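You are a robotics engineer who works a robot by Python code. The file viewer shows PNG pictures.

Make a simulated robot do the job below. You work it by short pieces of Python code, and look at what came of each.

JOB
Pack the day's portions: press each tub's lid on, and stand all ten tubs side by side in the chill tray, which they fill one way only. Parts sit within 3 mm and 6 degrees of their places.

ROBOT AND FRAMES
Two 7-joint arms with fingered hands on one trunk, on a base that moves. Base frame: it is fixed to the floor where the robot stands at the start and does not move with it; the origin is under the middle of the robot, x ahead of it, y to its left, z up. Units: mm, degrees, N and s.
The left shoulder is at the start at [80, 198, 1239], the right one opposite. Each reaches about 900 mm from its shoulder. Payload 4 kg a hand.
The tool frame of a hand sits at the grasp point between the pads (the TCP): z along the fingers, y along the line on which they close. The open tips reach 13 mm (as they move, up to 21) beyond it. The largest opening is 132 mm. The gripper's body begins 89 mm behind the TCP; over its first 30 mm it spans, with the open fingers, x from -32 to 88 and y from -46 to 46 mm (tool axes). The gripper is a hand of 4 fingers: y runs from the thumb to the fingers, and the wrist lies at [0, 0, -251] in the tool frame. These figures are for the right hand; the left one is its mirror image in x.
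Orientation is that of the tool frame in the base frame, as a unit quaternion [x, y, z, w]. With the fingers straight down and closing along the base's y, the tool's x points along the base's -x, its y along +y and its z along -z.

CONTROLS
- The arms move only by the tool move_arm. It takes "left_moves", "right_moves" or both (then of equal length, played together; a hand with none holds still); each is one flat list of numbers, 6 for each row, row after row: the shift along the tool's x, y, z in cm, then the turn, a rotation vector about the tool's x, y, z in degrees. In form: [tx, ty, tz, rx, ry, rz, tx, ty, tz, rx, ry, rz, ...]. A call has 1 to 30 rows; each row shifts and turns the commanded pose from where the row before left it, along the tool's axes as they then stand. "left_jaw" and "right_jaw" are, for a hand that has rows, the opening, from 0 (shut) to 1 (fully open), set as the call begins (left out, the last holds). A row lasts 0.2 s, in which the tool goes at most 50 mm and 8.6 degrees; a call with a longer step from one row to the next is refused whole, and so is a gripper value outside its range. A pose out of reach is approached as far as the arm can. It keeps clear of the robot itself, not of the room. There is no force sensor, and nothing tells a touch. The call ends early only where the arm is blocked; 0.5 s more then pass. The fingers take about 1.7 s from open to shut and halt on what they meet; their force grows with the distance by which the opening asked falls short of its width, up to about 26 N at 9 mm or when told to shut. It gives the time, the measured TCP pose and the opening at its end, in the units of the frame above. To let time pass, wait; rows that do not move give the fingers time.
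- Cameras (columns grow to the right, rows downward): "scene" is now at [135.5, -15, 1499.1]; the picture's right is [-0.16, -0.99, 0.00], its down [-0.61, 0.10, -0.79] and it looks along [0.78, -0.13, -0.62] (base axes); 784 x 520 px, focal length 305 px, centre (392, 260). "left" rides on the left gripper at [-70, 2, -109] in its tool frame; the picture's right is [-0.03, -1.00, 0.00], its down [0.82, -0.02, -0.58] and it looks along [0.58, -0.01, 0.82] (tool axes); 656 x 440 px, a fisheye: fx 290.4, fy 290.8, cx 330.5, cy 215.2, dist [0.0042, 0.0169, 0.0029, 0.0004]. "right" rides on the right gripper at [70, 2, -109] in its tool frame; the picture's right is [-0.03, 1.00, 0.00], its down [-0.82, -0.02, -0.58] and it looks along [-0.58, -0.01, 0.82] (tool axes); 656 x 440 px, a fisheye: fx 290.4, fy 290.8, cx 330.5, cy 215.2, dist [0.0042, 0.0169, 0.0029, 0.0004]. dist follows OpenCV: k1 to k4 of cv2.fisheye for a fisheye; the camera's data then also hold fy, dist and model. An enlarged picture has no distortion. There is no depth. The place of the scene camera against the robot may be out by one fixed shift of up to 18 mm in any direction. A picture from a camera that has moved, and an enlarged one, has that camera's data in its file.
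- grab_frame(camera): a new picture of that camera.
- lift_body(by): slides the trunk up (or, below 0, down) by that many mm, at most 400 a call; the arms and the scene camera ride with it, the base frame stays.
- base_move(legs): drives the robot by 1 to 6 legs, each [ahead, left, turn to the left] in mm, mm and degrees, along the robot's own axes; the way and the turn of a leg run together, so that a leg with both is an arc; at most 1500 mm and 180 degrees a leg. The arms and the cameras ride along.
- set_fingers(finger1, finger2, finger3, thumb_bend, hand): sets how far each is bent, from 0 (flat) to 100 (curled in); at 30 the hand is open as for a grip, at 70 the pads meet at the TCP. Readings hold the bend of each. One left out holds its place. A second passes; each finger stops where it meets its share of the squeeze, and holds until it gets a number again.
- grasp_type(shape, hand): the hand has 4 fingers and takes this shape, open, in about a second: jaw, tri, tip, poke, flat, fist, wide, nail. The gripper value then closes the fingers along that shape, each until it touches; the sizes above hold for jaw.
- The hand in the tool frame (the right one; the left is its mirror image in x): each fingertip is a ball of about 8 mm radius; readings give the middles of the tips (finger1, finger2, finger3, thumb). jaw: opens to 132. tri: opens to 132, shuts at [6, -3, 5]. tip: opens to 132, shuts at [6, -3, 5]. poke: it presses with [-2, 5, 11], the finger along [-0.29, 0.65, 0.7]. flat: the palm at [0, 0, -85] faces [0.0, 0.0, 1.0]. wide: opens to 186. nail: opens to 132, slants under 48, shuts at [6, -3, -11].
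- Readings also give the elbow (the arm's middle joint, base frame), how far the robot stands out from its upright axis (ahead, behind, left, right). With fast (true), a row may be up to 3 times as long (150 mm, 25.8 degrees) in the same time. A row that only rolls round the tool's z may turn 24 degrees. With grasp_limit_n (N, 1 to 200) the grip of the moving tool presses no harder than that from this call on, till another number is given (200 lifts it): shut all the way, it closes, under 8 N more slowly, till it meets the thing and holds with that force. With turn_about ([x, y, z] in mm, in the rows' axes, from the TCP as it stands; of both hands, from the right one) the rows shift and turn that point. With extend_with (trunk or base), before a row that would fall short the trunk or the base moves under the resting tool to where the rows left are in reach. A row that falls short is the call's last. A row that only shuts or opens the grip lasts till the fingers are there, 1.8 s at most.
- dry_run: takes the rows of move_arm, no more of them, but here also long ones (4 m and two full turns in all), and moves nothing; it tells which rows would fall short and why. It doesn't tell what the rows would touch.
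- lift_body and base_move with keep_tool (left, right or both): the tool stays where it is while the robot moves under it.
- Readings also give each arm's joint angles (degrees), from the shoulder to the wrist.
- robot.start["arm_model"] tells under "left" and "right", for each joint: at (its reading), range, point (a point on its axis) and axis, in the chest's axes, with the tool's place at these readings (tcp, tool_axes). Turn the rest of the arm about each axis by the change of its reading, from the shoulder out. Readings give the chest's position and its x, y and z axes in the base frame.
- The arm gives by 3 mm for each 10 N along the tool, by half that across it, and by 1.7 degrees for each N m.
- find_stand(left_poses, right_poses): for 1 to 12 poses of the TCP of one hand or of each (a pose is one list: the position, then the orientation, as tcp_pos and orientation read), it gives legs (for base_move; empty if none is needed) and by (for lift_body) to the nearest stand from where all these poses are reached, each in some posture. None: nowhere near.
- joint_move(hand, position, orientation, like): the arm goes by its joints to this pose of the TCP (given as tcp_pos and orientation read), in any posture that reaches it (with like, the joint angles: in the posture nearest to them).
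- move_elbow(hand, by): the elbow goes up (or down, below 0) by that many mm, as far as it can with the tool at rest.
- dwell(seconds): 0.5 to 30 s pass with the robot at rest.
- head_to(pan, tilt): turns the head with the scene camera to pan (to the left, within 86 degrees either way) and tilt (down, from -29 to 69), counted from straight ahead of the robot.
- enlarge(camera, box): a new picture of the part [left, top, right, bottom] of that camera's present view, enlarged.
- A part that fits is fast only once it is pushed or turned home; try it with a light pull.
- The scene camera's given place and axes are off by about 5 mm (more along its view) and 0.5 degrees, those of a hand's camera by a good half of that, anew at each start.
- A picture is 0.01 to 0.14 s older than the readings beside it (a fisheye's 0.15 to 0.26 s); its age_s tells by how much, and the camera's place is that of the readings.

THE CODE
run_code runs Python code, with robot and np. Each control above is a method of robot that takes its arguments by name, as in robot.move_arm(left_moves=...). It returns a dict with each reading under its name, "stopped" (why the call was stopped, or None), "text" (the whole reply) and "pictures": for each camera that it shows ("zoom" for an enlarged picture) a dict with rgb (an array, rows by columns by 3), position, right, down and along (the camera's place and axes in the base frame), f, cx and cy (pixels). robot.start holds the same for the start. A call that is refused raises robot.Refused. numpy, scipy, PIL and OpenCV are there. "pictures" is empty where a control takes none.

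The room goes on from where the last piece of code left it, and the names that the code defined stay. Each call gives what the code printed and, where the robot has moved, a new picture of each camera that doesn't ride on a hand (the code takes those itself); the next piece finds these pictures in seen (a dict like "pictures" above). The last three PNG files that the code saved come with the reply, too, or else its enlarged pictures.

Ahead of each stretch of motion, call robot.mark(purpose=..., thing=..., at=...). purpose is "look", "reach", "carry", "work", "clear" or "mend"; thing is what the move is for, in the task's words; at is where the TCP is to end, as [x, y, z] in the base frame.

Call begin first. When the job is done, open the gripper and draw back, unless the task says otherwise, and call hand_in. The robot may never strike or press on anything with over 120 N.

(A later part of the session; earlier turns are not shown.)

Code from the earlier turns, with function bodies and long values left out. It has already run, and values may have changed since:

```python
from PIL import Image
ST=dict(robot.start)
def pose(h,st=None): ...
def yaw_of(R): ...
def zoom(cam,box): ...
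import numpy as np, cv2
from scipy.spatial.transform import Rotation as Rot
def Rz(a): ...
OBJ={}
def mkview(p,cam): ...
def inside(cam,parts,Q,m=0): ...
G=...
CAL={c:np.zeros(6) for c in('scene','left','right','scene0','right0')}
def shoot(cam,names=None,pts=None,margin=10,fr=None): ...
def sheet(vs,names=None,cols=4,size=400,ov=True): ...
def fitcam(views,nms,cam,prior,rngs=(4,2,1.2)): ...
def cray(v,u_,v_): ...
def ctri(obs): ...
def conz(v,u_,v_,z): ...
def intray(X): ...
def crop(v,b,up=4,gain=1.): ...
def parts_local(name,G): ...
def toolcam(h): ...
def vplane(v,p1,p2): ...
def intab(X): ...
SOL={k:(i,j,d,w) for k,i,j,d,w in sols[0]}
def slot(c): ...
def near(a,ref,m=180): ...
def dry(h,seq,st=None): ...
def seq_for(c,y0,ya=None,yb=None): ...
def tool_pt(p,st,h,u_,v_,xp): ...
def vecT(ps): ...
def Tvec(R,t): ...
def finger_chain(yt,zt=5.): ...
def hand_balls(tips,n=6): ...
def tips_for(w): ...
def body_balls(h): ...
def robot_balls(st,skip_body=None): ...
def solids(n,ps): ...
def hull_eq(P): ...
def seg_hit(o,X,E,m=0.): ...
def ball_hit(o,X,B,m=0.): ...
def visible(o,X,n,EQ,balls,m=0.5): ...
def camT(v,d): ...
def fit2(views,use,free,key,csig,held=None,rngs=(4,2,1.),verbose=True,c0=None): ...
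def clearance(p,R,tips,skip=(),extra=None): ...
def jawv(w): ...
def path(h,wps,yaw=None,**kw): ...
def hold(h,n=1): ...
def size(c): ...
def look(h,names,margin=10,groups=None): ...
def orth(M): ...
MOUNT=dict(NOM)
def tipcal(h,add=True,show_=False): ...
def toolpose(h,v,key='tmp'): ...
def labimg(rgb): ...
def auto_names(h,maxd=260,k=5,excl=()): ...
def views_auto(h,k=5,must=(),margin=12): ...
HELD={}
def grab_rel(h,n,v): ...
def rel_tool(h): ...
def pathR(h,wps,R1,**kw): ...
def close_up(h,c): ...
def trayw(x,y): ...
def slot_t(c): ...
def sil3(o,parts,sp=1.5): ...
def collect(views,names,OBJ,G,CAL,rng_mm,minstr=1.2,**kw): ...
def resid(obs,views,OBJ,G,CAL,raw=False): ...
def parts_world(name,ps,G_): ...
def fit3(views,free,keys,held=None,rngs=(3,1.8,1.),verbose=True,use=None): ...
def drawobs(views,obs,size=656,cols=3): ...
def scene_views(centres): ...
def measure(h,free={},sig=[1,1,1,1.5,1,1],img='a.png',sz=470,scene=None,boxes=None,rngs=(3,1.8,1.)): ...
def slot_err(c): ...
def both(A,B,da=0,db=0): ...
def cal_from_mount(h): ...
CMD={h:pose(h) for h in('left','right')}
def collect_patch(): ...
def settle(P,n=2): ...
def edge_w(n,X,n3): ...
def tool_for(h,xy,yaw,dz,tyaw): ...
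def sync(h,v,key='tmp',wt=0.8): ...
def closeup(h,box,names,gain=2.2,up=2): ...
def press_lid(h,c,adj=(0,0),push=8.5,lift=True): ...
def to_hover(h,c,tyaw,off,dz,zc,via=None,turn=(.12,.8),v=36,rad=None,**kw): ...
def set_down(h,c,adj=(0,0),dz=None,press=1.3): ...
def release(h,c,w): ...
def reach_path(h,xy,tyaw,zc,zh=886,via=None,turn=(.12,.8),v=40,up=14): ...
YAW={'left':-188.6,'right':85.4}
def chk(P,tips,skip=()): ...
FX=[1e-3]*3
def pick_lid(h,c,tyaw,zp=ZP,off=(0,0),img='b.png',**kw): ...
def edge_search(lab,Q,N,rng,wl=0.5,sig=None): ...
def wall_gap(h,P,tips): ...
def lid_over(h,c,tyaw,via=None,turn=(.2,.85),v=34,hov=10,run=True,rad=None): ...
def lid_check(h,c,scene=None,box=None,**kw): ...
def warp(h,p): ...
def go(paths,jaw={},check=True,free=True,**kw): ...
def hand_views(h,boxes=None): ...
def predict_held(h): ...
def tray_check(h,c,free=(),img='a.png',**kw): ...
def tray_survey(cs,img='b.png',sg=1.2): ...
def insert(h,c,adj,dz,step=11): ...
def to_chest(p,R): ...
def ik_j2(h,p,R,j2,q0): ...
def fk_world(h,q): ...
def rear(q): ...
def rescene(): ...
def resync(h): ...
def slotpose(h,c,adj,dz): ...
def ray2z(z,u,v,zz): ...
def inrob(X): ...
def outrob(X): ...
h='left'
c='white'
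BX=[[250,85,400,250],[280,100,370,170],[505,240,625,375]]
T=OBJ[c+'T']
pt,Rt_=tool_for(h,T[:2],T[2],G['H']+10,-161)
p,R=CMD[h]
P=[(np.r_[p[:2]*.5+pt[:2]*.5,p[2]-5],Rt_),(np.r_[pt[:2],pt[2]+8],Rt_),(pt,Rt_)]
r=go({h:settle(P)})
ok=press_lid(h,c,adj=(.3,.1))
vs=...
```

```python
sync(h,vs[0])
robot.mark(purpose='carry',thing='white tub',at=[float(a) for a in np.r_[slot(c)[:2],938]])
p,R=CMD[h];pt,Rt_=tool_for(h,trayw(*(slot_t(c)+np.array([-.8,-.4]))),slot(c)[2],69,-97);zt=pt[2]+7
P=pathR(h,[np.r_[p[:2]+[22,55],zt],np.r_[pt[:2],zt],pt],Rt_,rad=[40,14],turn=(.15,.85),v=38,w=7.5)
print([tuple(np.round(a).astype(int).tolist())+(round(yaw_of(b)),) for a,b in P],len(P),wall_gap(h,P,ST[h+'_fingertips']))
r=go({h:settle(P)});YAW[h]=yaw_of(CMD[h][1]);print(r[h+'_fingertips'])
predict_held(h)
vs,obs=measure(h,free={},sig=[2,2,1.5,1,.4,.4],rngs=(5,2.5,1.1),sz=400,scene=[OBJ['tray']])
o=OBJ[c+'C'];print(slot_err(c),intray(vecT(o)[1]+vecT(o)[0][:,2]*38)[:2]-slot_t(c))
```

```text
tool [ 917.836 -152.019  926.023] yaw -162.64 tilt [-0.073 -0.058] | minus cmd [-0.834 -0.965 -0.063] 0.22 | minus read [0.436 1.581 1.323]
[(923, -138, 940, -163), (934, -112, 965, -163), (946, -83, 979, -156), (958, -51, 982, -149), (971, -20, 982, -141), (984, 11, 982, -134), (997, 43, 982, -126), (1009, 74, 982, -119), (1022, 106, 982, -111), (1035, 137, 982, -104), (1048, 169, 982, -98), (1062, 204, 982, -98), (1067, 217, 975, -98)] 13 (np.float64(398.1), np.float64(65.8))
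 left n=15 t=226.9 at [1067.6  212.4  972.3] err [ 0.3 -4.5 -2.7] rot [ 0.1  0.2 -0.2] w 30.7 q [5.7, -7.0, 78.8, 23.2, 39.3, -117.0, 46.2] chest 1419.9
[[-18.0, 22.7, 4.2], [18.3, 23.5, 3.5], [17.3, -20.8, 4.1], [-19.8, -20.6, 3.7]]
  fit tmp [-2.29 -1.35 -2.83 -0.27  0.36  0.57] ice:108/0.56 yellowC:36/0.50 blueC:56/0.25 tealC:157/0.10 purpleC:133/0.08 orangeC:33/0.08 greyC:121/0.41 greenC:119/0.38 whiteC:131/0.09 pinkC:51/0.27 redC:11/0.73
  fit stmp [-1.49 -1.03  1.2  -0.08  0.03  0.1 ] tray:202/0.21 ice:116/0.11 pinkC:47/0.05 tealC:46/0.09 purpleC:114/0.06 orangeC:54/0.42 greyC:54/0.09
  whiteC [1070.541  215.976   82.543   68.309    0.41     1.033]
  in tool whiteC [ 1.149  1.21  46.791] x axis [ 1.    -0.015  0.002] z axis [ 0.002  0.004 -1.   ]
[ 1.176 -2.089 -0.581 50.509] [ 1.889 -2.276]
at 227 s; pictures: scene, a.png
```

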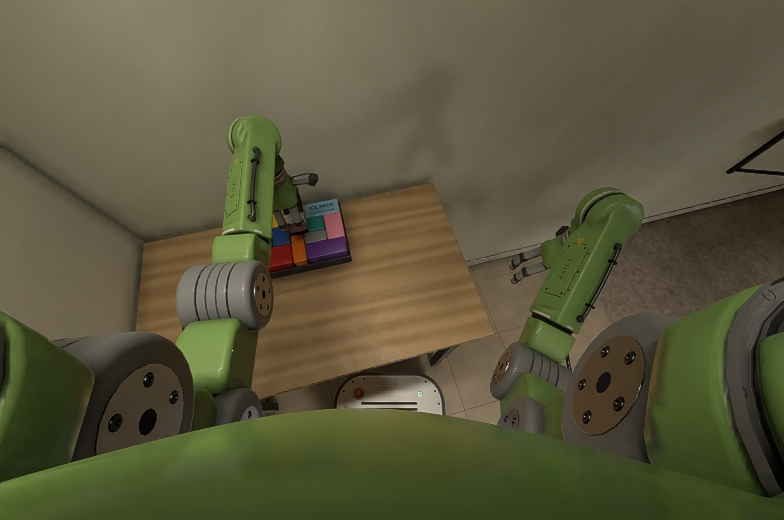

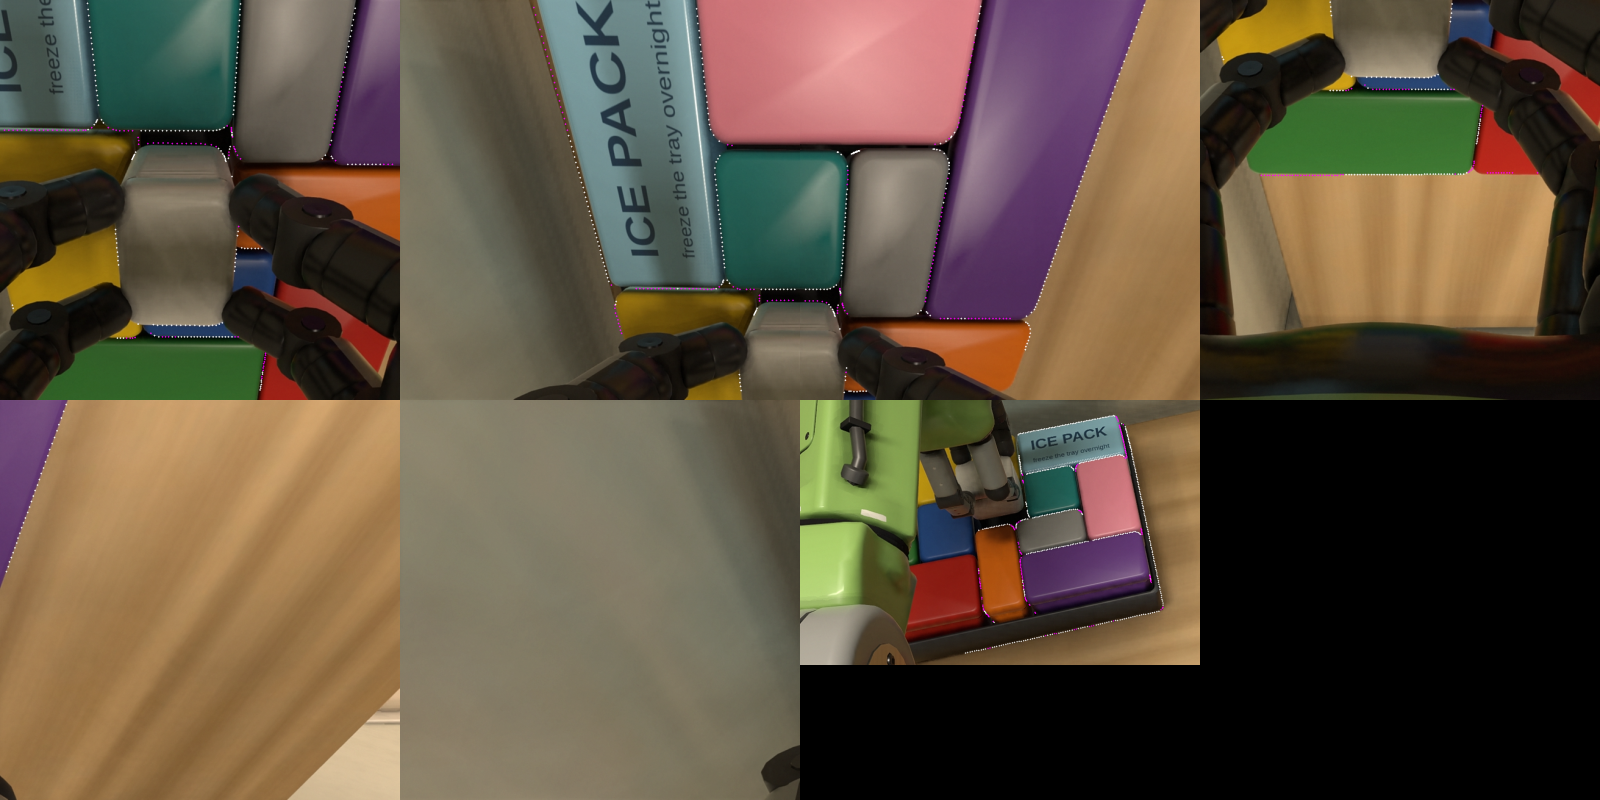

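```python
CAL['scene']=CAL['stmp'].copy()
tray_survey(['orange','blue','teal','grey','purple','pink','red'],sg=.8)
predict_held(h)
fr={k+'C':[.5,.5,.4,.1,1e-3,1e-3] for k in ['orange','blue','teal','grey','purple','yellow','pink','green']}
vs,obs=measure(h,free=fr,sig=[2,2,1.5,1,.25,.25],rngs=(4,2,1.1),sz=520,boxes=[[250,55,425,280],[180,10,480,170],[225,215,435,380]],scene=[OBJ['tray']])
o=OBJ[c+'C'];print(slot_err(c),intray(vecT(o)[1]+vecT(o)[0][:,2]*38)[:2]-slot_t(c))
print({k:slot_err(k).round(1).tolist() for k in SOL})
```

```text
fit stmp [-0.38 -0.24  0.92  0.    0.02 -0.05] tray:202/0.17 ice:116/0.06 pinkC:45/0.04 tealC:46/0.06 purpleC:115/0.04 orangeC:48/0.06 greyC:55/0.05 whiteC:7/0.76
{'orange': [-1.5, 0.6, -0.7, -0.0], 'blue': [-1.2, -0.2, -0.2, -0.1], 'teal': [-0.7, -1.1, 0.0, -0.0], 'grey': [-0.2, -1.6, 0.8, -0.0], 'purple': [0.6, -0.2, 0.1, -0.1], 'pink': [-0.2, -1.6, 0.7, 0.0], 'red': [-0.6, -0.2, -0.1, 0.0]}
  fit tmp [-1.35 -3.79 -3.76 -0.64  0.25  0.2 ] ice:117/0.38 yellowC:40/0.37 blueC:31/2.55 tealC:152/0.08 purpleC:73/0.13 orangeC:34/0.17 greyC:123/0.76 greenC:120/0.07 whiteC:121/0.10 pinkC:78/0.37 redC:25/0.19
  fit stmp [-0.53 -0.26  1.18 -0.01  0.03  0.01] tray:202/0.16 ice:116/0.07 pinkC:58/0.13 tealC:45/0.22 purpleC:119/0.12 orangeC:57/0.06 greyC:53/0.07
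  orangeC [1009.339  232.184   -7.507   17.754   -0.       0.   ]
  blueC [1062.841  267.404   -6.97    17.745    0.       0.   ]
  tealC [1068.716  167.617   -7.034   17.78     0.       0.   ]
  greyC [1028.355  178.931  -96.202   17.819    0.      -0.   ]
  purpleC [984.753 161.34   83.051  17.64   -0.      0.   ]
  yellowC [1118.824  236.025   82.868   17.811   -0.       0.   ]
  pinkC [1045.516  122.664  173.688   17.861   -0.      -0.   ]
  greenC [1098.563  317.362  172.596   17.775   -0.       0.   ]
  whiteC [1070.502  219.044   82.772   68.498    0.72     0.694]
  in tool whiteC [ 5.686  1.108 46.508] x axis [ 1.    -0.015  0.002] z axis [ 0.002  0.004 -1.   ]
[ 0.769  0.953 -0.351 50.698] [1.284 0.534]
{'green': [-1.2, -0.2, -0.5, -0.0], 'yellow': [-1.4, -0.4, -0.3, 0.0], 'teal': [-0.9, -2.2, -0.2, -0.0], 'pink': [-0.5, -1.6, 0.6, 0.1], 'blue': [-0.6, -0.0, -0.1, -0.1], 'white': [0.8, 1.0, -0.4, 50.7], 'orange': [-1.4, 0.7, -0.6, -0.0], 'grey': [-0.2, -1.8, 0.7, 0.0], 'red': [-0.6, -0.2, -0.1, 0.0], 'purple': [0.7, -0.5, -0.1, -0.2]}
at 227 s; pictures: b.png
```

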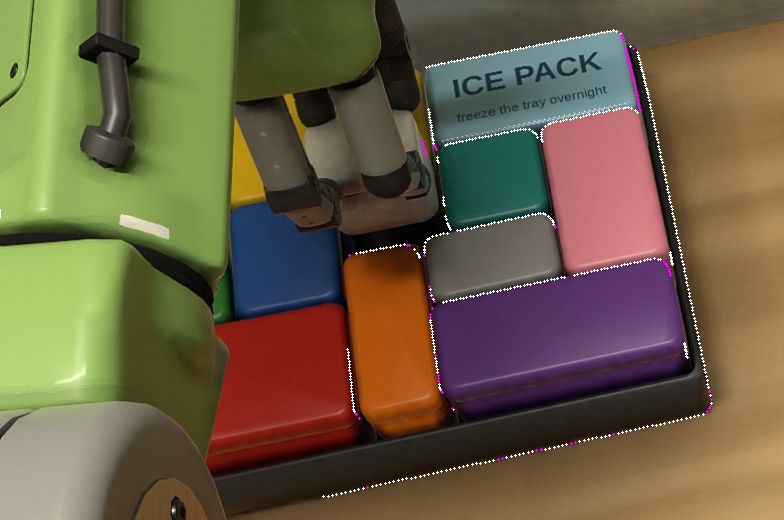

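```python
Rt0=np.array([[1,-.015,.002],[0,0,0],[.002,.004,-1]]).T;Rt0[:,1]=np.cross(Rt0[:,2],Rt0[:,0]);Rt0=Rot.from_matrix(Rt0).as_matrix();tt0=np.array([1.3,1.22,47.0])
HELD['left']=('whiteC',MOUNT['left'][0].T@Rt0,MOUNT['left'][0].T@(tt0-MOUNT['left'][1]));print(rel_tool('left'))
base_err={'green':(.2,.5,-.1),'grey':(-.2,-1.2,.6),'orange':(-1.4,0,-.2),'blue':(-1.2,-.2,-.2),'purple':(.5,-.4,0),'teal':(-.6,-.8,0),'pink':(-.1,-1.1,.5),'yellow':(-1.,.3,-.1),'red':(-.6,-.2,-.1)}
def reset_tray():
    for k,e in base_err.items(): OBJ[k+'C']=np.r_[trayw(*(slot_t(k)+e[:2])),slot(k)[2]+e[2],G['tF'],0,0]
def tied(h,boxes,free={},sig=[2,2,1.5,.25,.25,.25],init=None,img='a.png',sz=520,rr=((4,),(2.5,),(1.5,),(1.1,))):
    vs=[mkview(zoom(h,b),'tmp') for b in boxes];CAL['tmp']=CAL[h].copy()+(0 if init is None else np.array(init));n,Rr_,tr_=HELD[h]
    def put():
        Rc,oc=camT(vs[0],CAL['tmp']);OBJ[n]=Tvec(Rc@Rr_,oc+Rc@tr_)
    for g in rr:
        put();ob=fit3(vs,dict(free,**{n:[3,3,3,.5,.5,.5]}),{'tmp':np.array(sig,float)},rngs=g)
    fitted=OBJ[n].copy();put();print('   held fitted-tied',(fitted-OBJ[n]).round(2),'cam',(CAL['tmp']-CAL[h]).round(2))
    if img: Image.fromarray(drawobs(vs,ob,sz)).save(img)
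    return vs
reset_tray()
TB=[[250,55,425,280],[200,10,460,170],[225,215,435,380]]
vs=tied(h,TB)
o=OBJ[c+'C'];print(o,slot_err(c),intray(vecT(o)[1]+vecT(o)[0][:,2]*38)[:2]-slot_t(c))
```

```text
(array([[ 1.   , -0.015,  0.002],
       [-0.015, -1.   ,  0.004],
       [ 0.002, -0.004, -1.   ]]), array([ 1.3 ,  1.22, 47.  ]))
  fit tmp [-3.41 -2.95 -0.75 -0.83  0.19  0.14] ice:41/1.77 yellowC:74/0.71 blueC:108/0.48 tealC:89/2.30 purpleC:40/1.25 greyC:94/0.53 greenC:111/0.13 redC:55/1.27 whiteC:192/0.83 pinkC:45/0.14 orangeC:20/0.85
  fit tmp [ 0.36  1.69 -0.82  0.41 -0.08  0.11] ice:73/1.60 yellowC:81/0.31 blueC:96/0.35 tealC:97/0.09 purpleC:44/0.22 orangeC:26/0.64 greyC:106/0.24 greenC:120/0.20 redC:49/0.99 whiteC:213/0.14 pinkC:46/0.09
  fit tmp [-0.12 -1.63  1.09 -0.4  -0.04 -0.19] ice:80/0.69 yellowC:81/0.19 blueC:94/0.50 tealC:135/0.09 purpleC:47/0.87 orangeC:36/1.12 greyC:152/0.35 greenC:127/0.12 redC:48/0.44 whiteC:227/0.11 pinkC:52/0.08
  fit tmp [ 0.18 -0.15  0.18 -0.05 -0.06 -0.03] ice:83/0.74 yellowC:77/0.18 blueC:87/0.35 tealC:153/0.08 purpleC:49/0.87 orangeC:27/1.03 greyC:159/0.39 greenC:130/0.06 redC:39/0.23 whiteC:228/0.09 pinkC:52/0.12
   held fitted-tied [-0.07 -0.11 -0.09  0.06 -0.21  0.07] cam [-2.98 -3.04 -0.31 -0.87  0.01  0.04]
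[1070.608  216.495   82.834   66.789    0.775    0.318] [ 1.18  -1.565 -0.289 48.989] [ 1.45 -2.05]
at 227 s; pictures: a.png
```

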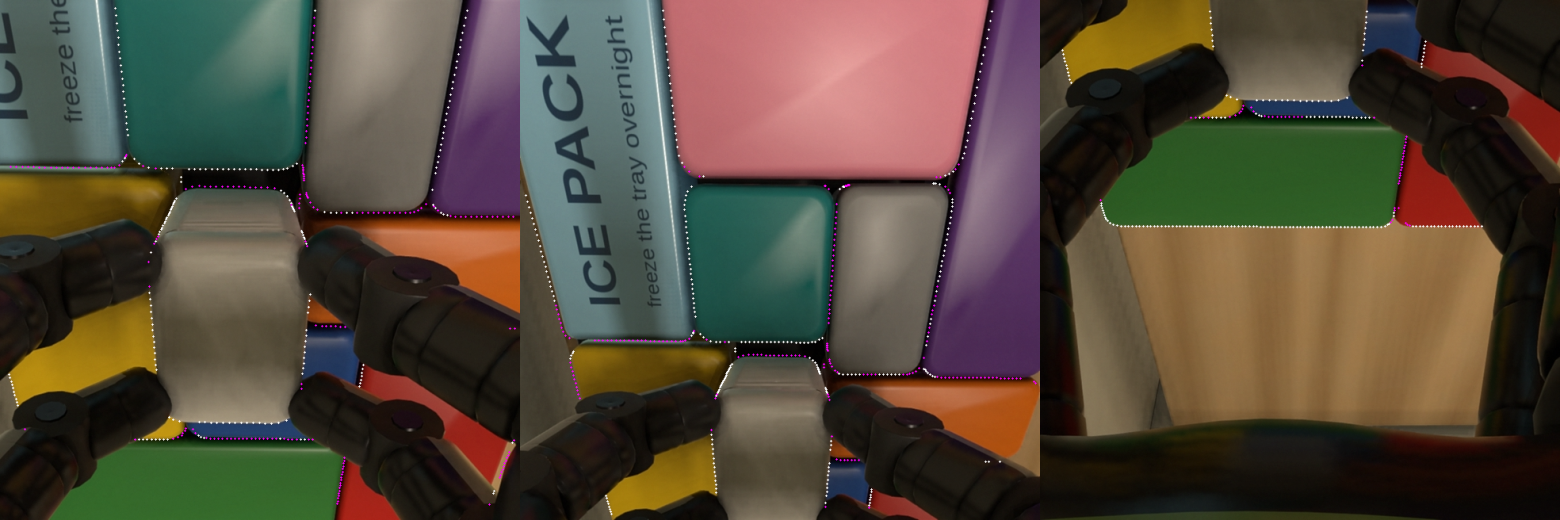

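```python
p,R=CMD[h];pr_,Rread=pose(h)
# present true pose: bottom of the tub where the fit puts it, orientation as read
o=OBJ[c+'C'];Rr0=Rz(-0.1)@Rread
ptrue=np.r_[trayw(*(slot_t(c)+[1.2,-1.8])),G['z0']+67.8]-Rr0@rel_tool(h)[1]
print('true-cmd',ptrue-p,yaw_of(Rr0),yaw_of(R));CMD[h]=(ptrue,Rr0)
P=[slotpose(h,c,a,z) for a,z in [((-.3,-.7),66),((-.6,-.5),60),((-.6,-.5),52),((-.6,-.5),47)]]
r=go({h:settle(P)});print(r[h+'_fingertips'])
vs=tied(h,TB,sig=[2,2,1.5,.12,.12,.2],init=[-1.8,-1.8,-1.5,-.3,.1,.1])
o=OBJ[c+'C'];print(o,slot_err(c),intray(vecT(o)[1]+vecT(o)[0][:,2]*38)[:2]-slot_t(c))
```

```text
true-cmd [ 2.126 -1.8   -1.143] -98.12679543083853 -97.85864728741603
 left n=6 t=228.2 at [1066.6  213.9  953.2] err [-0.8 -2.7  0.1] rot [-0.1 -0.1  0.4] w 30.7 q [5.8, -7.8, 76.5, 24.3, 37.4, -113.4, 44.6] chest 1419.9
[[-18.0, 22.7, 4.2], [18.3, 23.5, 3.5], [17.3, -20.8, 4.1], [-19.8, -20.6, 3.7]]
  fit tmp [-0.77 -4.2  -0.52 -0.72 -0.37 -0.01] ice:40/0.15 yellowC:68/0.81 blueC:90/2.22 tealC:56/3.88 purpleC:35/2.04 orangeC:24/1.56 greyC:88/0.84 greenC:113/0.26 whiteC:117/0.17 pinkC:41/0.13 redC:39/0.20
  fit tmp [ 0.79 -0.61 -1.38 -0.04  0.04 -0.31] ice:51/0.47 yellowC:75/0.78 blueC:101/2.02 tealC:58/0.05 purpleC:37/1.02 orangeC:37/1.10 greyC:94/0.34 greenC:123/0.20 whiteC:139/0.11 pinkC:48/0.34 redC:35/0.35
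  fit tmp [-0.58 -0.4   1.12 -0.2   0.02  0.08] ice:56/0.29 yellowC:73/0.72 blueC:106/1.10 tealC:61/0.18 purpleC:42/1.41 orangeC:42/0.95 greyC:100/0.37 greenC:126/0.12 whiteC:148/0.11 pinkC:51/0.11 redC:42/0.16
  fit tmp [-0.27 -0.16  0.42 -0.07  0.04  0.08] ice:55/0.23 yellowC:73/0.76 blueC:99/0.59 tealC:109/0.51 purpleC:9/0.68 orangeC:37/0.33 greyC:111/0.21 greenC:122/0.06 whiteC:168/0.07 pinkC:66/0.18 redC:40/0.09
   held fitted-tied [-0.12 -0.18  0.    0.18 -0.15  0.13] cam [-2.63 -7.16 -1.86 -1.33 -0.17 -0.06]
[1068.549  214.721   83.293   47.174    0.978   -0.267] [-0.652 -3.573  0.169 29.374] [-0.75  -4.238]
at 228 s; pictures: scene, a.png
```

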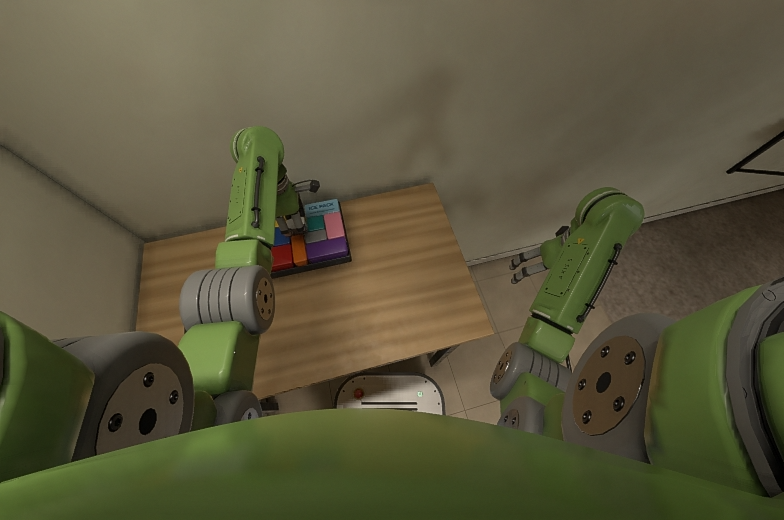

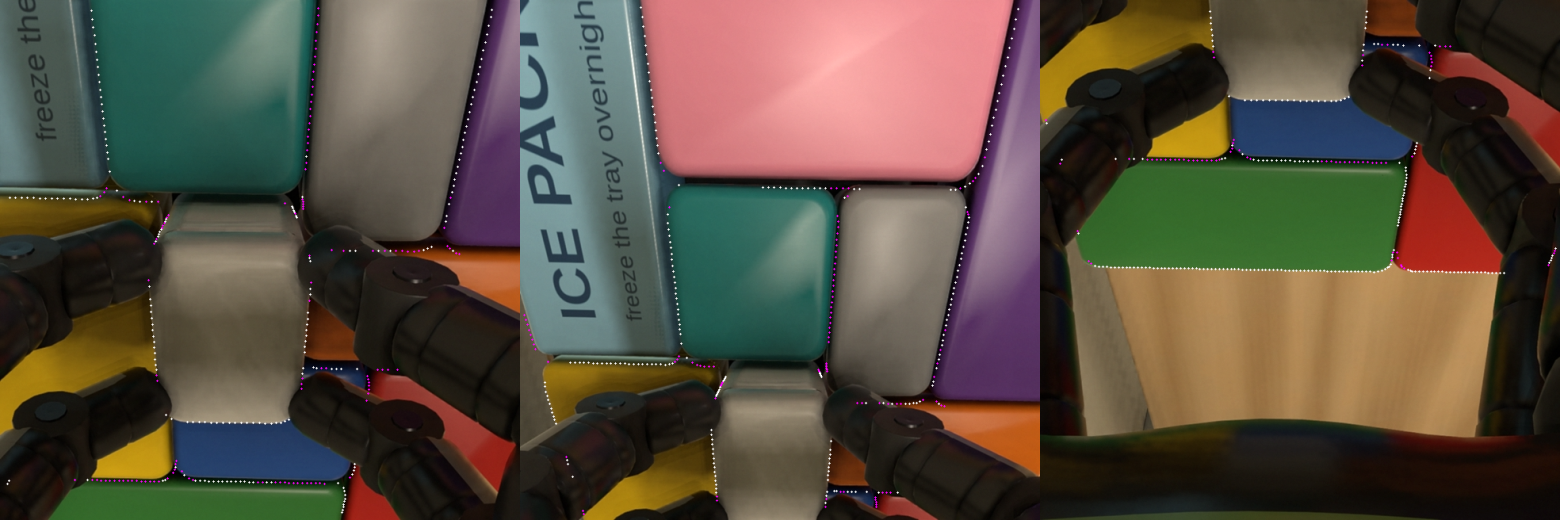

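```python
for i,dy in enumerate((-1.5,1.,3.)):
    reset_tray()
    vs=tied(h,TB,sig=[1.5,1.5,1.2,.1,.1,.15],init=[-2.3,dy,-1.5,-.3,0,0],img='abc'[i]+'.png',rr=((2,),(1.4,),(1.,)))
    o=OBJ[c+'C'];print(dy,slot_err(c),intray(vecT(o)[1]+vecT(o)[0][:,2]*38)[:2]-slot_t(c))
```

```text
fit tmp [-0.52 -2.08  0.65 -0.33 -0.03 -0.09] ice:51/0.45 yellowC:66/0.11 blueC:109/0.68 tealC:63/0.24 purpleC:41/0.60 orangeC:18/1.06 greyC:121/0.67 greenC:127/0.11 whiteC:155/0.11 pinkC:45/0.29 redC:38/0.14
  fit tmp [-0.09 -0.37  0.85 -0.16 -0.05  0.06] ice:58/0.60 yellowC:72/0.28 blueC:108/0.31 tealC:116/0.19 purpleC:42/0.94 orangeC:26/1.26 greyC:135/0.32 greenC:128/0.05 whiteC:165/0.08 pinkC:46/0.12 redC:36/0.05
  fit tmp [ 0.02 -0.21  0.12 -0.06 -0.02  0.03] ice:61/0.65 yellowC:77/0.30 blueC:94/0.33 tealC:143/0.20 purpleC:43/0.85 orangeC:21/0.88 greyC:144/0.25 greenC:131/0.04 whiteC:178/0.06 pinkC:47/0.13 redC:34/0.10
   held fitted-tied [-0.18 -0.1   0.28  0.12 -0.17  0.26] cam [-2.89 -4.16  0.12 -0.85 -0.1  -0.  ]
-1.5 [-0.684 -1.272  0.163 28.849] [-0.722 -1.618]
  fit tmp [-0.38 -1.96  0.7  -0.04 -0.01  0.12] ice:53/0.27 yellowC:30/0.16 blueC:34/0.76 tealC:49/0.09 purpleC:4/0.78 orangeC:20/1.03 greyC:104/0.13 greenC:45/0.31 whiteC:172/0.21 pinkC:39/0.27 redC:13/0.61
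  fit tmp [ 0.15 -0.94 -0.12  0.06 -0.05 -0.07] ice:57/0.06 yellowC:47/0.20 blueC:96/0.23 tealC:89/0.08 purpleC:42/0.07 orangeC:21/0.37 greyC:144/0.16 greenC:126/0.06 whiteC:170/0.07 pinkC:42/0.08 redC:26/0.11
  fit tmp [ 0.08 -0.08 -0.02 -0.   -0.03 -0.  ] ice:60/0.36 yellowC:76/0.28 blueC:93/0.17 tealC:121/0.11 purpleC:45/0.04 orangeC:21/0.43 greyC:153/0.15 greenC:128/0.09 whiteC:187/0.07 pinkC:51/0.07 redC:36/0.10
   held fitted-tied [-0.18 -0.07  0.26  0.06 -0.16  0.27] cam [-2.44 -1.98 -0.93 -0.29 -0.09  0.05]
1.0 [-1.162 -1.647  0.123 30.24 ] [-1.183 -1.619]
  fit tmp [-0.35 -2.03  1.88 -0.04 -0.    0.06] ice:15/0.65 yellowC:34/0.19 blueC:27/0.64 tealC:46/0.11 purpleC:8/0.49 greyC:96/0.14 greenC:41/0.45 whiteC:197/0.39 pinkC:36/0.25 orangeC:4/0.64 redC:9/1.06
  fit tmp [-0.05 -0.45  0.2   0.06 -0.02  0.08] ice:15/0.65 yellowC:31/0.32 blueC:29/0.95 tealC:66/0.06 orangeC:22/0.45 greyC:114/0.16 greenC:50/0.15 whiteC:217/0.11 pinkC:37/0.20 redC:8/0.50
  fit tmp [-0.05 -0.3  -0.17  0.04  0.01  0.01] ice:15/0.52 yellowC:36/0.23 blueC:26/0.66 tealC:92/0.14 orangeC:25/0.30 greyC:108/0.15 greenC:55/0.15 whiteC:221/0.08 pinkC:39/0.11 redC:8/0.44
   held fitted-tied [-0.13  0.01  0.31  0.04 -0.08  0.18] cam [-2.76  0.21  0.41 -0.25 -0.02  0.14]
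3.0 [-1.141  0.816  0.093 30.353] [-1.09  0.87]
at 228 s; pictures: a.png, b.png, c.png
```

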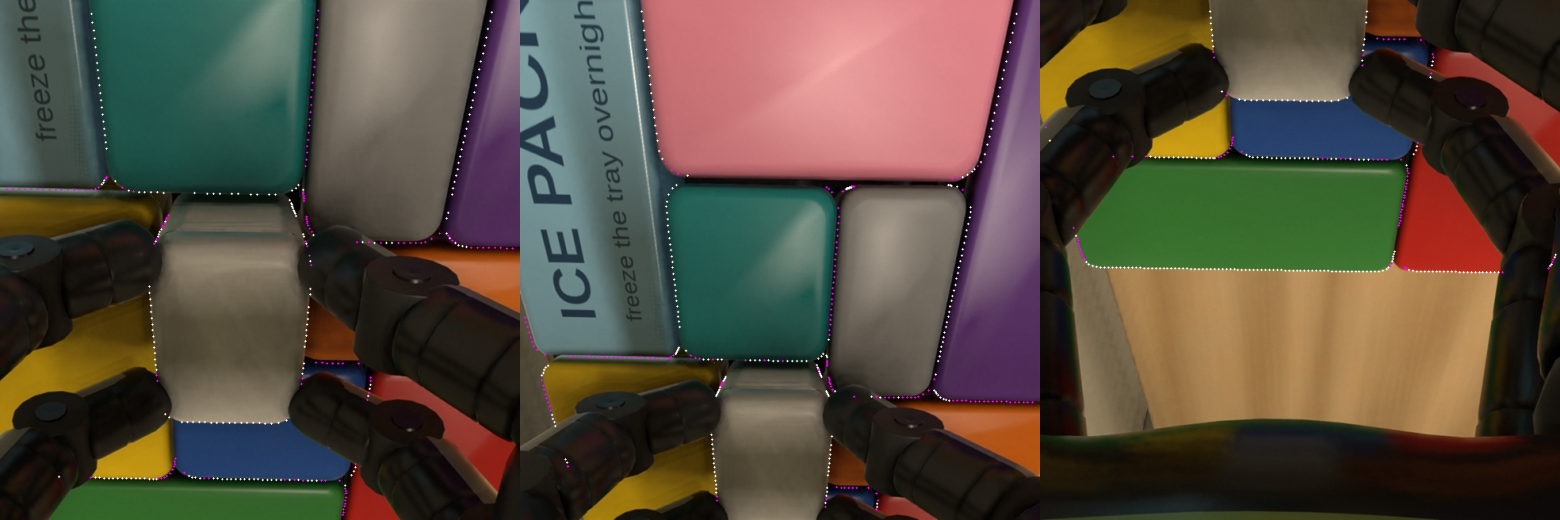

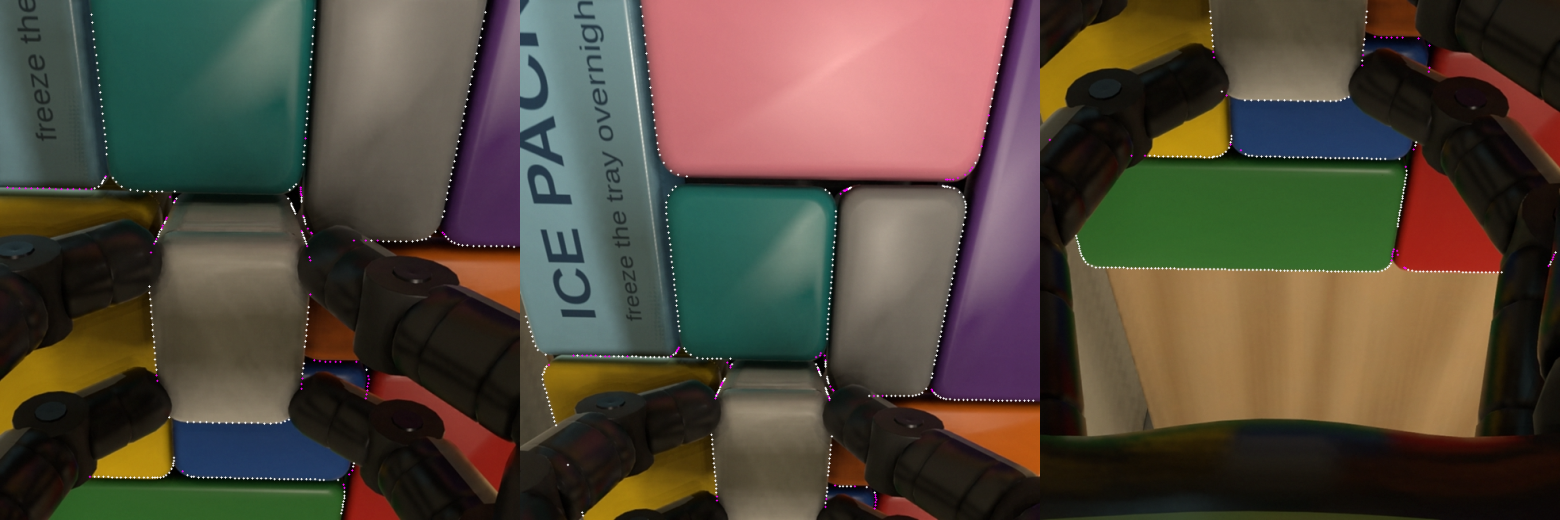

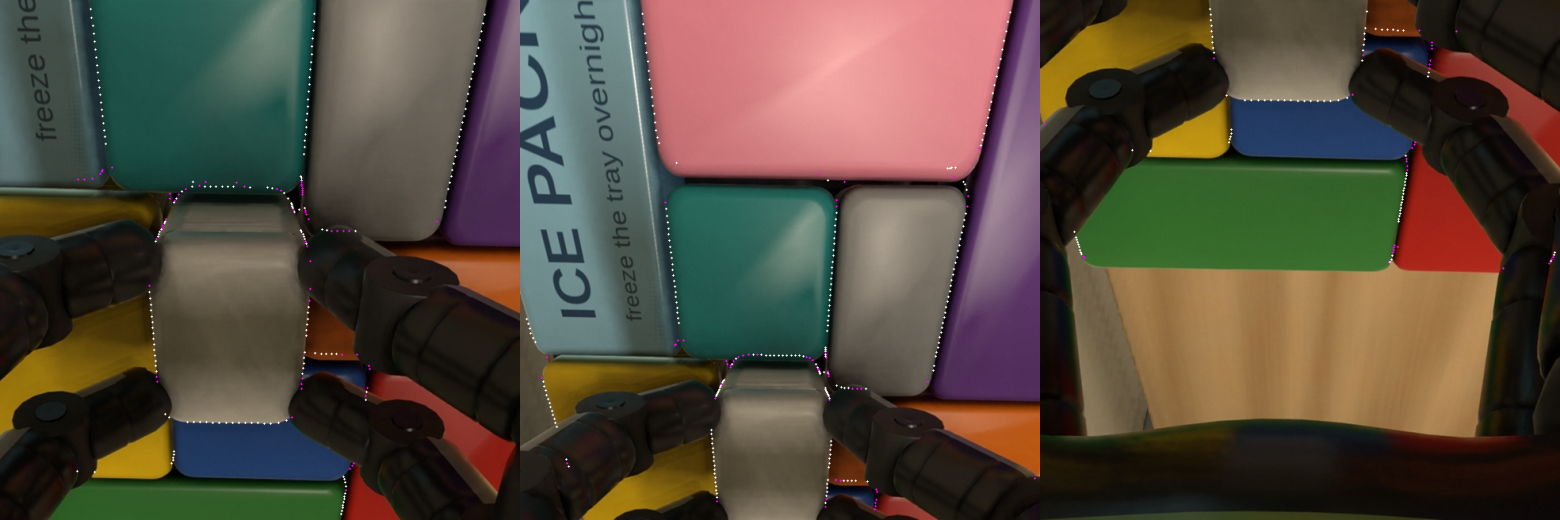

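```python
reset_tray()
p,R=CMD[h];pr_,Rread=pose(h)
ptrue=np.r_[trayw(*(slot_t(c)+[-1.15,-1.6])),G['z0']+48.0]-Rread@rel_tool(h)[1]
print('true-cmd',ptrue-p);CMD[h]=(ptrue,R)
P=[slotpose(h,c,a,z) for a,z in [((-.8,-.9),44),((-.6,-.7),37),((-.6,-.7),32.6)]]
r=go({h:settle(P)});print(r[h+'_fingertips'])
vs=tied(h,TB,sig=[1.5,1.5,1.2,.1,.1,.15],init=[-2.4,-2,-.9,-.29,-.09,.05],rr=((2,),(1.4,),(1.,)))
o=OBJ[c+'C'];print(slot_err(c),intray(vecT(o)[1]+vecT(o)[0][:,2]*38)[:2]-slot_t(c))
```

```text
true-cmd [-0.572 -0.908  0.999]
 left n=5 t=229.3 at [1066.6  214.3  937.8] err [-0.8 -2.1 -0.9] rot [-0.1 -0.1  0.4] w 31.0 q [5.9, -7.1, 73.9, 24.3, 36.0, -110.8, 43.2] chest 1419.9
[[-18.0, 22.7, 4.2], [18.3, 23.5, 3.5], [17.3, -20.8, 4.1], [-19.3, -20.8, 3.9]]
  fit tmp [ 0.02 -1.25  0.16 -0.59 -0.07 -0.12] ice:38/1.36 blueC:70/1.02 tealC:65/0.38 purpleC:32/1.49 orangeC:29/0.90 greyC:75/0.55 whiteC:105/0.07 yellowC:38/0.71 pinkC:43/0.18 greenC:118/0.11 redC:29/0.19
  fit tmp [-0.18 -0.52  0.49 -0.18 -0.    0.05] ice:43/0.21 yellowC:65/0.77 blueC:76/0.98 tealC:107/0.54 purpleC:34/0.83 orangeC:27/0.54 greyC:79/0.29 whiteC:124/0.05 pinkC:43/0.25 greenC:119/0.04 redC:29/0.05
  fit tmp [-0.   -0.34  0.21 -0.1   0.01  0.02] ice:48/0.20 yellowC:68/0.81 blueC:74/0.11 tealC:132/0.44 purpleC:32/0.85 orangeC:43/0.56 greyC:81/0.20 whiteC:135/0.06 pinkC:76/0.08 greenC:122/0.03 redC:25/0.05
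   held fitted-tied [-0.11 -0.21  0.11  0.25 -0.12  0.06] cam [-2.57 -4.11 -0.05 -1.16 -0.16  0.  ]
[-0.767 -2.393  0.206 14.062] [-0.858 -3.019]
at 229 s; pictures: scene, a.png
```

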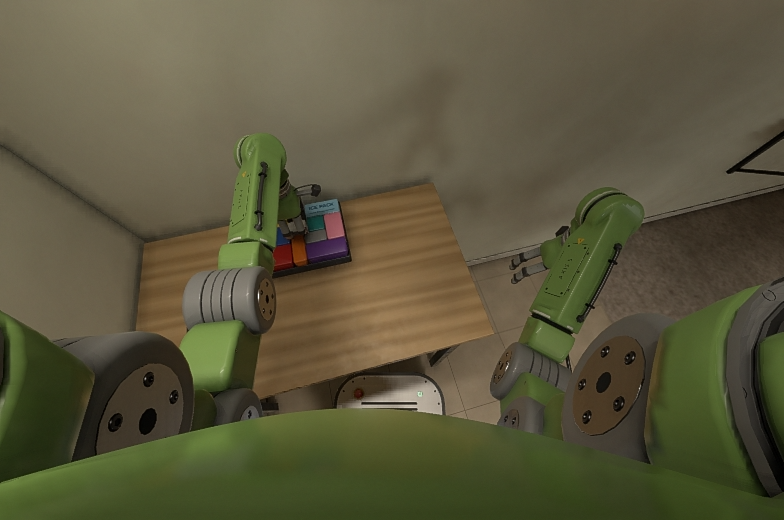

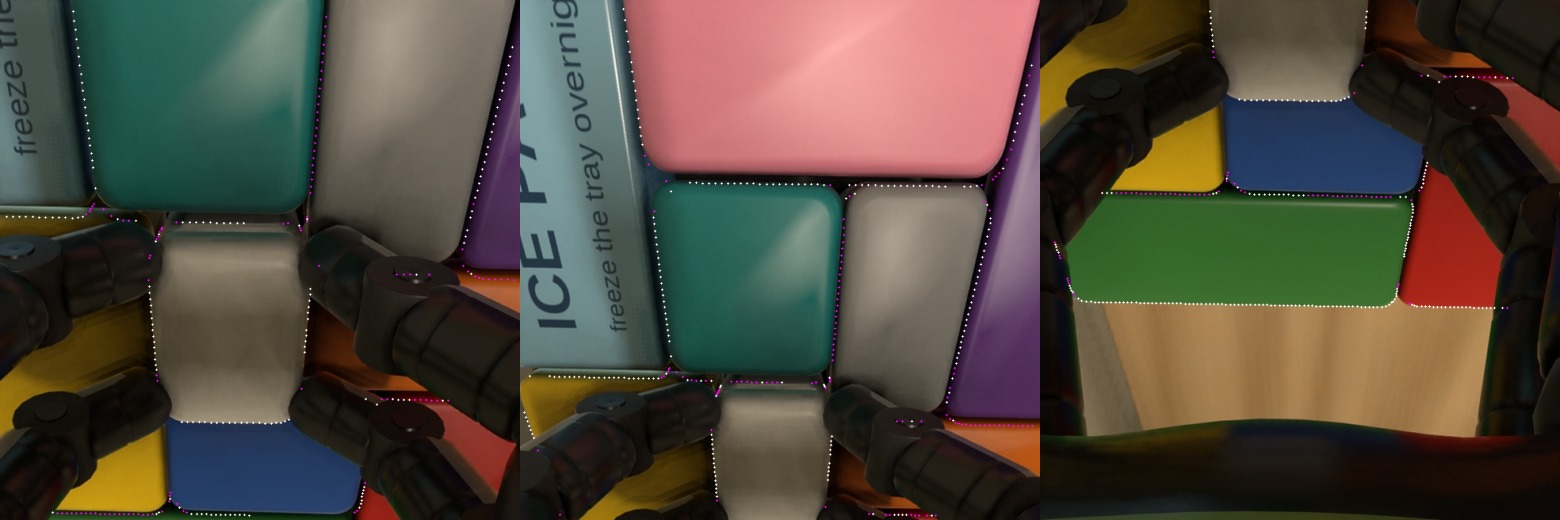

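```python
for i,dy in enumerate((-.5,.6)):
    reset_tray()
    vs=tied(h,TB,sig=[1.2,1.2,1.,.06,.06,.12],init=[-2.4,dy,-1.2,-.29,-.09,.05],img='ab'[i]+'.png',rr=((1.5,),(1.2,),(1.,)))
    o=OBJ[c+'C'];print(dy,slot_err(c),intray(vecT(o)[1]+vecT(o)[0][:,2]*38)[:2]-slot_t(c))
```

```text
fit tmp [-0.1   0.36  1.82 -0.07 -0.01  0.01] ice:45/2.02 yellowC:73/0.14 blueC:101/0.21 tealC:144/0.32 purpleC:33/0.37 orangeC:41/0.73 greyC:99/0.75 whiteC:117/0.08 pinkC:42/0.22 greenC:121/0.06 redC:31/0.12
  fit tmp [-0.03 -0.22  0.64 -0.1  -0.01  0.01] ice:43/0.62 yellowC:72/0.14 blueC:97/0.16 tealC:152/0.18 purpleC:33/0.79 orangeC:43/0.62 greyC:108/0.53 whiteC:123/0.03 pinkC:41/0.22 greenC:116/0.09 redC:24/0.08
  fit tmp [ 0.05 -0.2   0.15 -0.06 -0.01 -0.  ] ice:46/0.62 yellowC:75/0.13 blueC:92/0.17 tealC:151/0.13 purpleC:31/0.20 orangeC:44/0.65 greyC:114/0.48 whiteC:135/0.06 pinkC:39/0.21 greenC:115/0.07 redC:23/0.07
   held fitted-tied [-0.15 -0.19 -0.08  0.23 -0.1   0.14] cam [-2.48 -0.57  1.41 -0.52 -0.12  0.07]
-0.5 [-1.021 -0.406  0.17  14.083] [-1.076 -0.607]
  fit tmp [ 0.11 -0.31  1.65  0.03 -0.02  0.12] ice:45/0.46 yellowC:75/0.19 blueC:103/0.21 tealC:147/0.14 purpleC:32/1.36 orangeC:40/0.44 greyC:105/0.20 whiteC:125/0.09 pinkC:42/0.14 greenC:122/0.06 redC:29/0.22
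  fit tmp [-0.   -0.04  0.18 -0.01 -0.01  0.02] ice:43/0.48 yellowC:73/0.15 blueC:101/0.25 tealC:152/0.11 purpleC:32/0.07 orangeC:41/0.43 greyC:109/0.26 whiteC:132/0.05 pinkC:42/0.25 greenC:117/0.11 redC:24/0.19
  fit tmp [ 0.04  0.01 -0.06  0.   -0.01  0.01] ice:46/0.45 yellowC:74/0.16 blueC:99/0.21 tealC:152/0.10 purpleC:32/0.06 orangeC:41/0.42 greyC:112/0.21 whiteC:137/0.06 pinkC:42/0.17 greenC:116/0.08 redC:25/0.20
   held fitted-tied [-0.14 -0.11  0.02  0.15 -0.04  0.14] cam [-2.25  0.25  0.57 -0.27 -0.13  0.19]
0.6 [-1.268 -0.918  0.061 14.91 ] [-1.284 -0.951]
at 229 s; pictures: a.png, b.png
```

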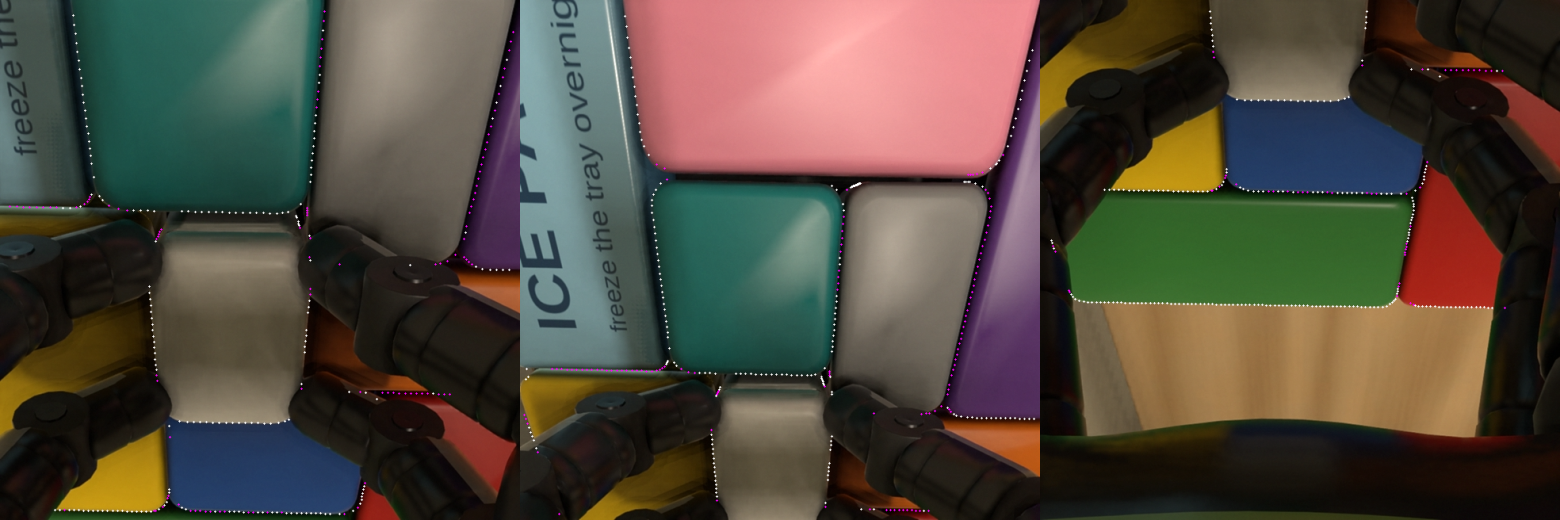

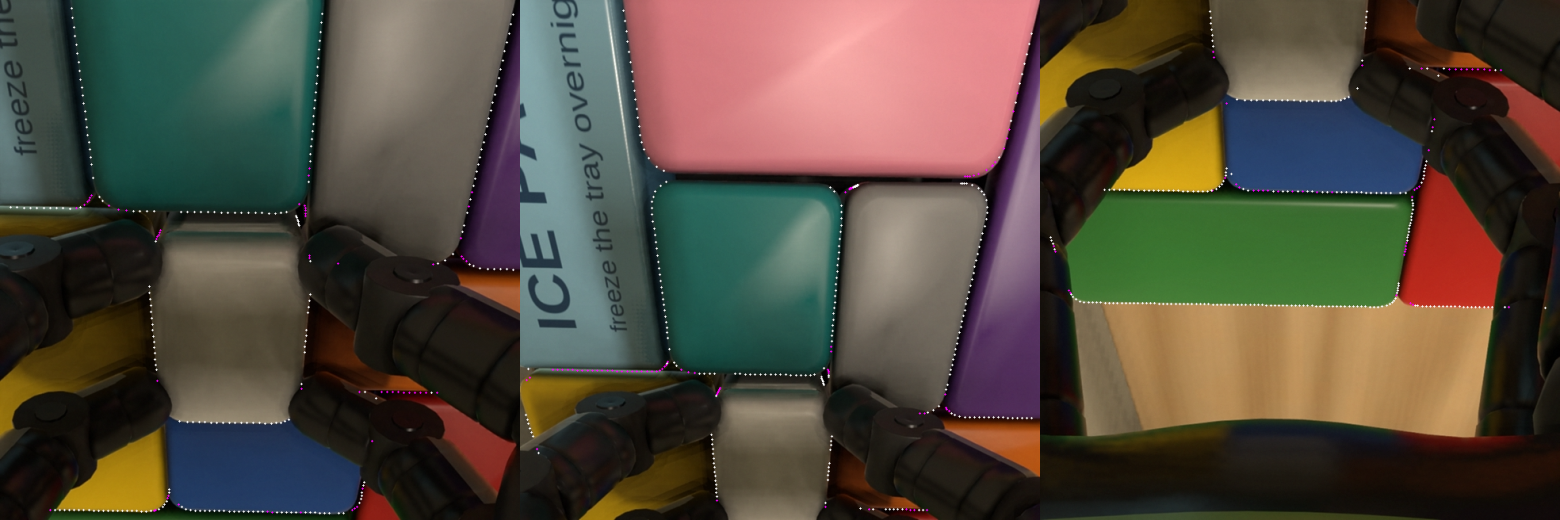

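```python
release(h,c,42)
r=robot.enlarge(camera='left',box=[200,40,470,280]);Image.fromarray(np.clip(r['pictures']['zoom']['rgb']*1.5,0,255).astype(np.uint8)).save('a.png')
tray_survey(['white','orange','teal','grey'])
```

```text
left n=1 t=230.7 at [1066.5  214.3  937.9] err [-0.9 -2.1 -0.8] rot [-0.1 -0.1  0.4] w 44.4 q [5.9, -7.1, 73.9, 24.4, 36.0, -110.8, 43.2] chest 1419.9
   [[-18.2, 30.1, 5.0], [17.9, 30.0, 4.9], [18.0, -29.5, 5.7], [-18.8, -29.5, 5.3]]
  fit stmp [-0.58 -0.16  0.65  0.    0.04 -0.04] tray:196/0.22 ice:68/0.52 pinkC:56/0.19 tealC:42/0.04 purpleC:118/0.06 orangeC:15/0.09 greyC:31/0.02 whiteC:6/0.09
{'white': [-1.1, -0.7, 0.1, 0.0], 'orange': [-1.4, -1.3, 0.3, -0.0], 'teal': [-0.6, -1.2, 0.1, -0.0], 'grey': [-0.1, -1.6, 0.6, 0.0]}
at 231 s; pictures: scene, a.png, b.png
```

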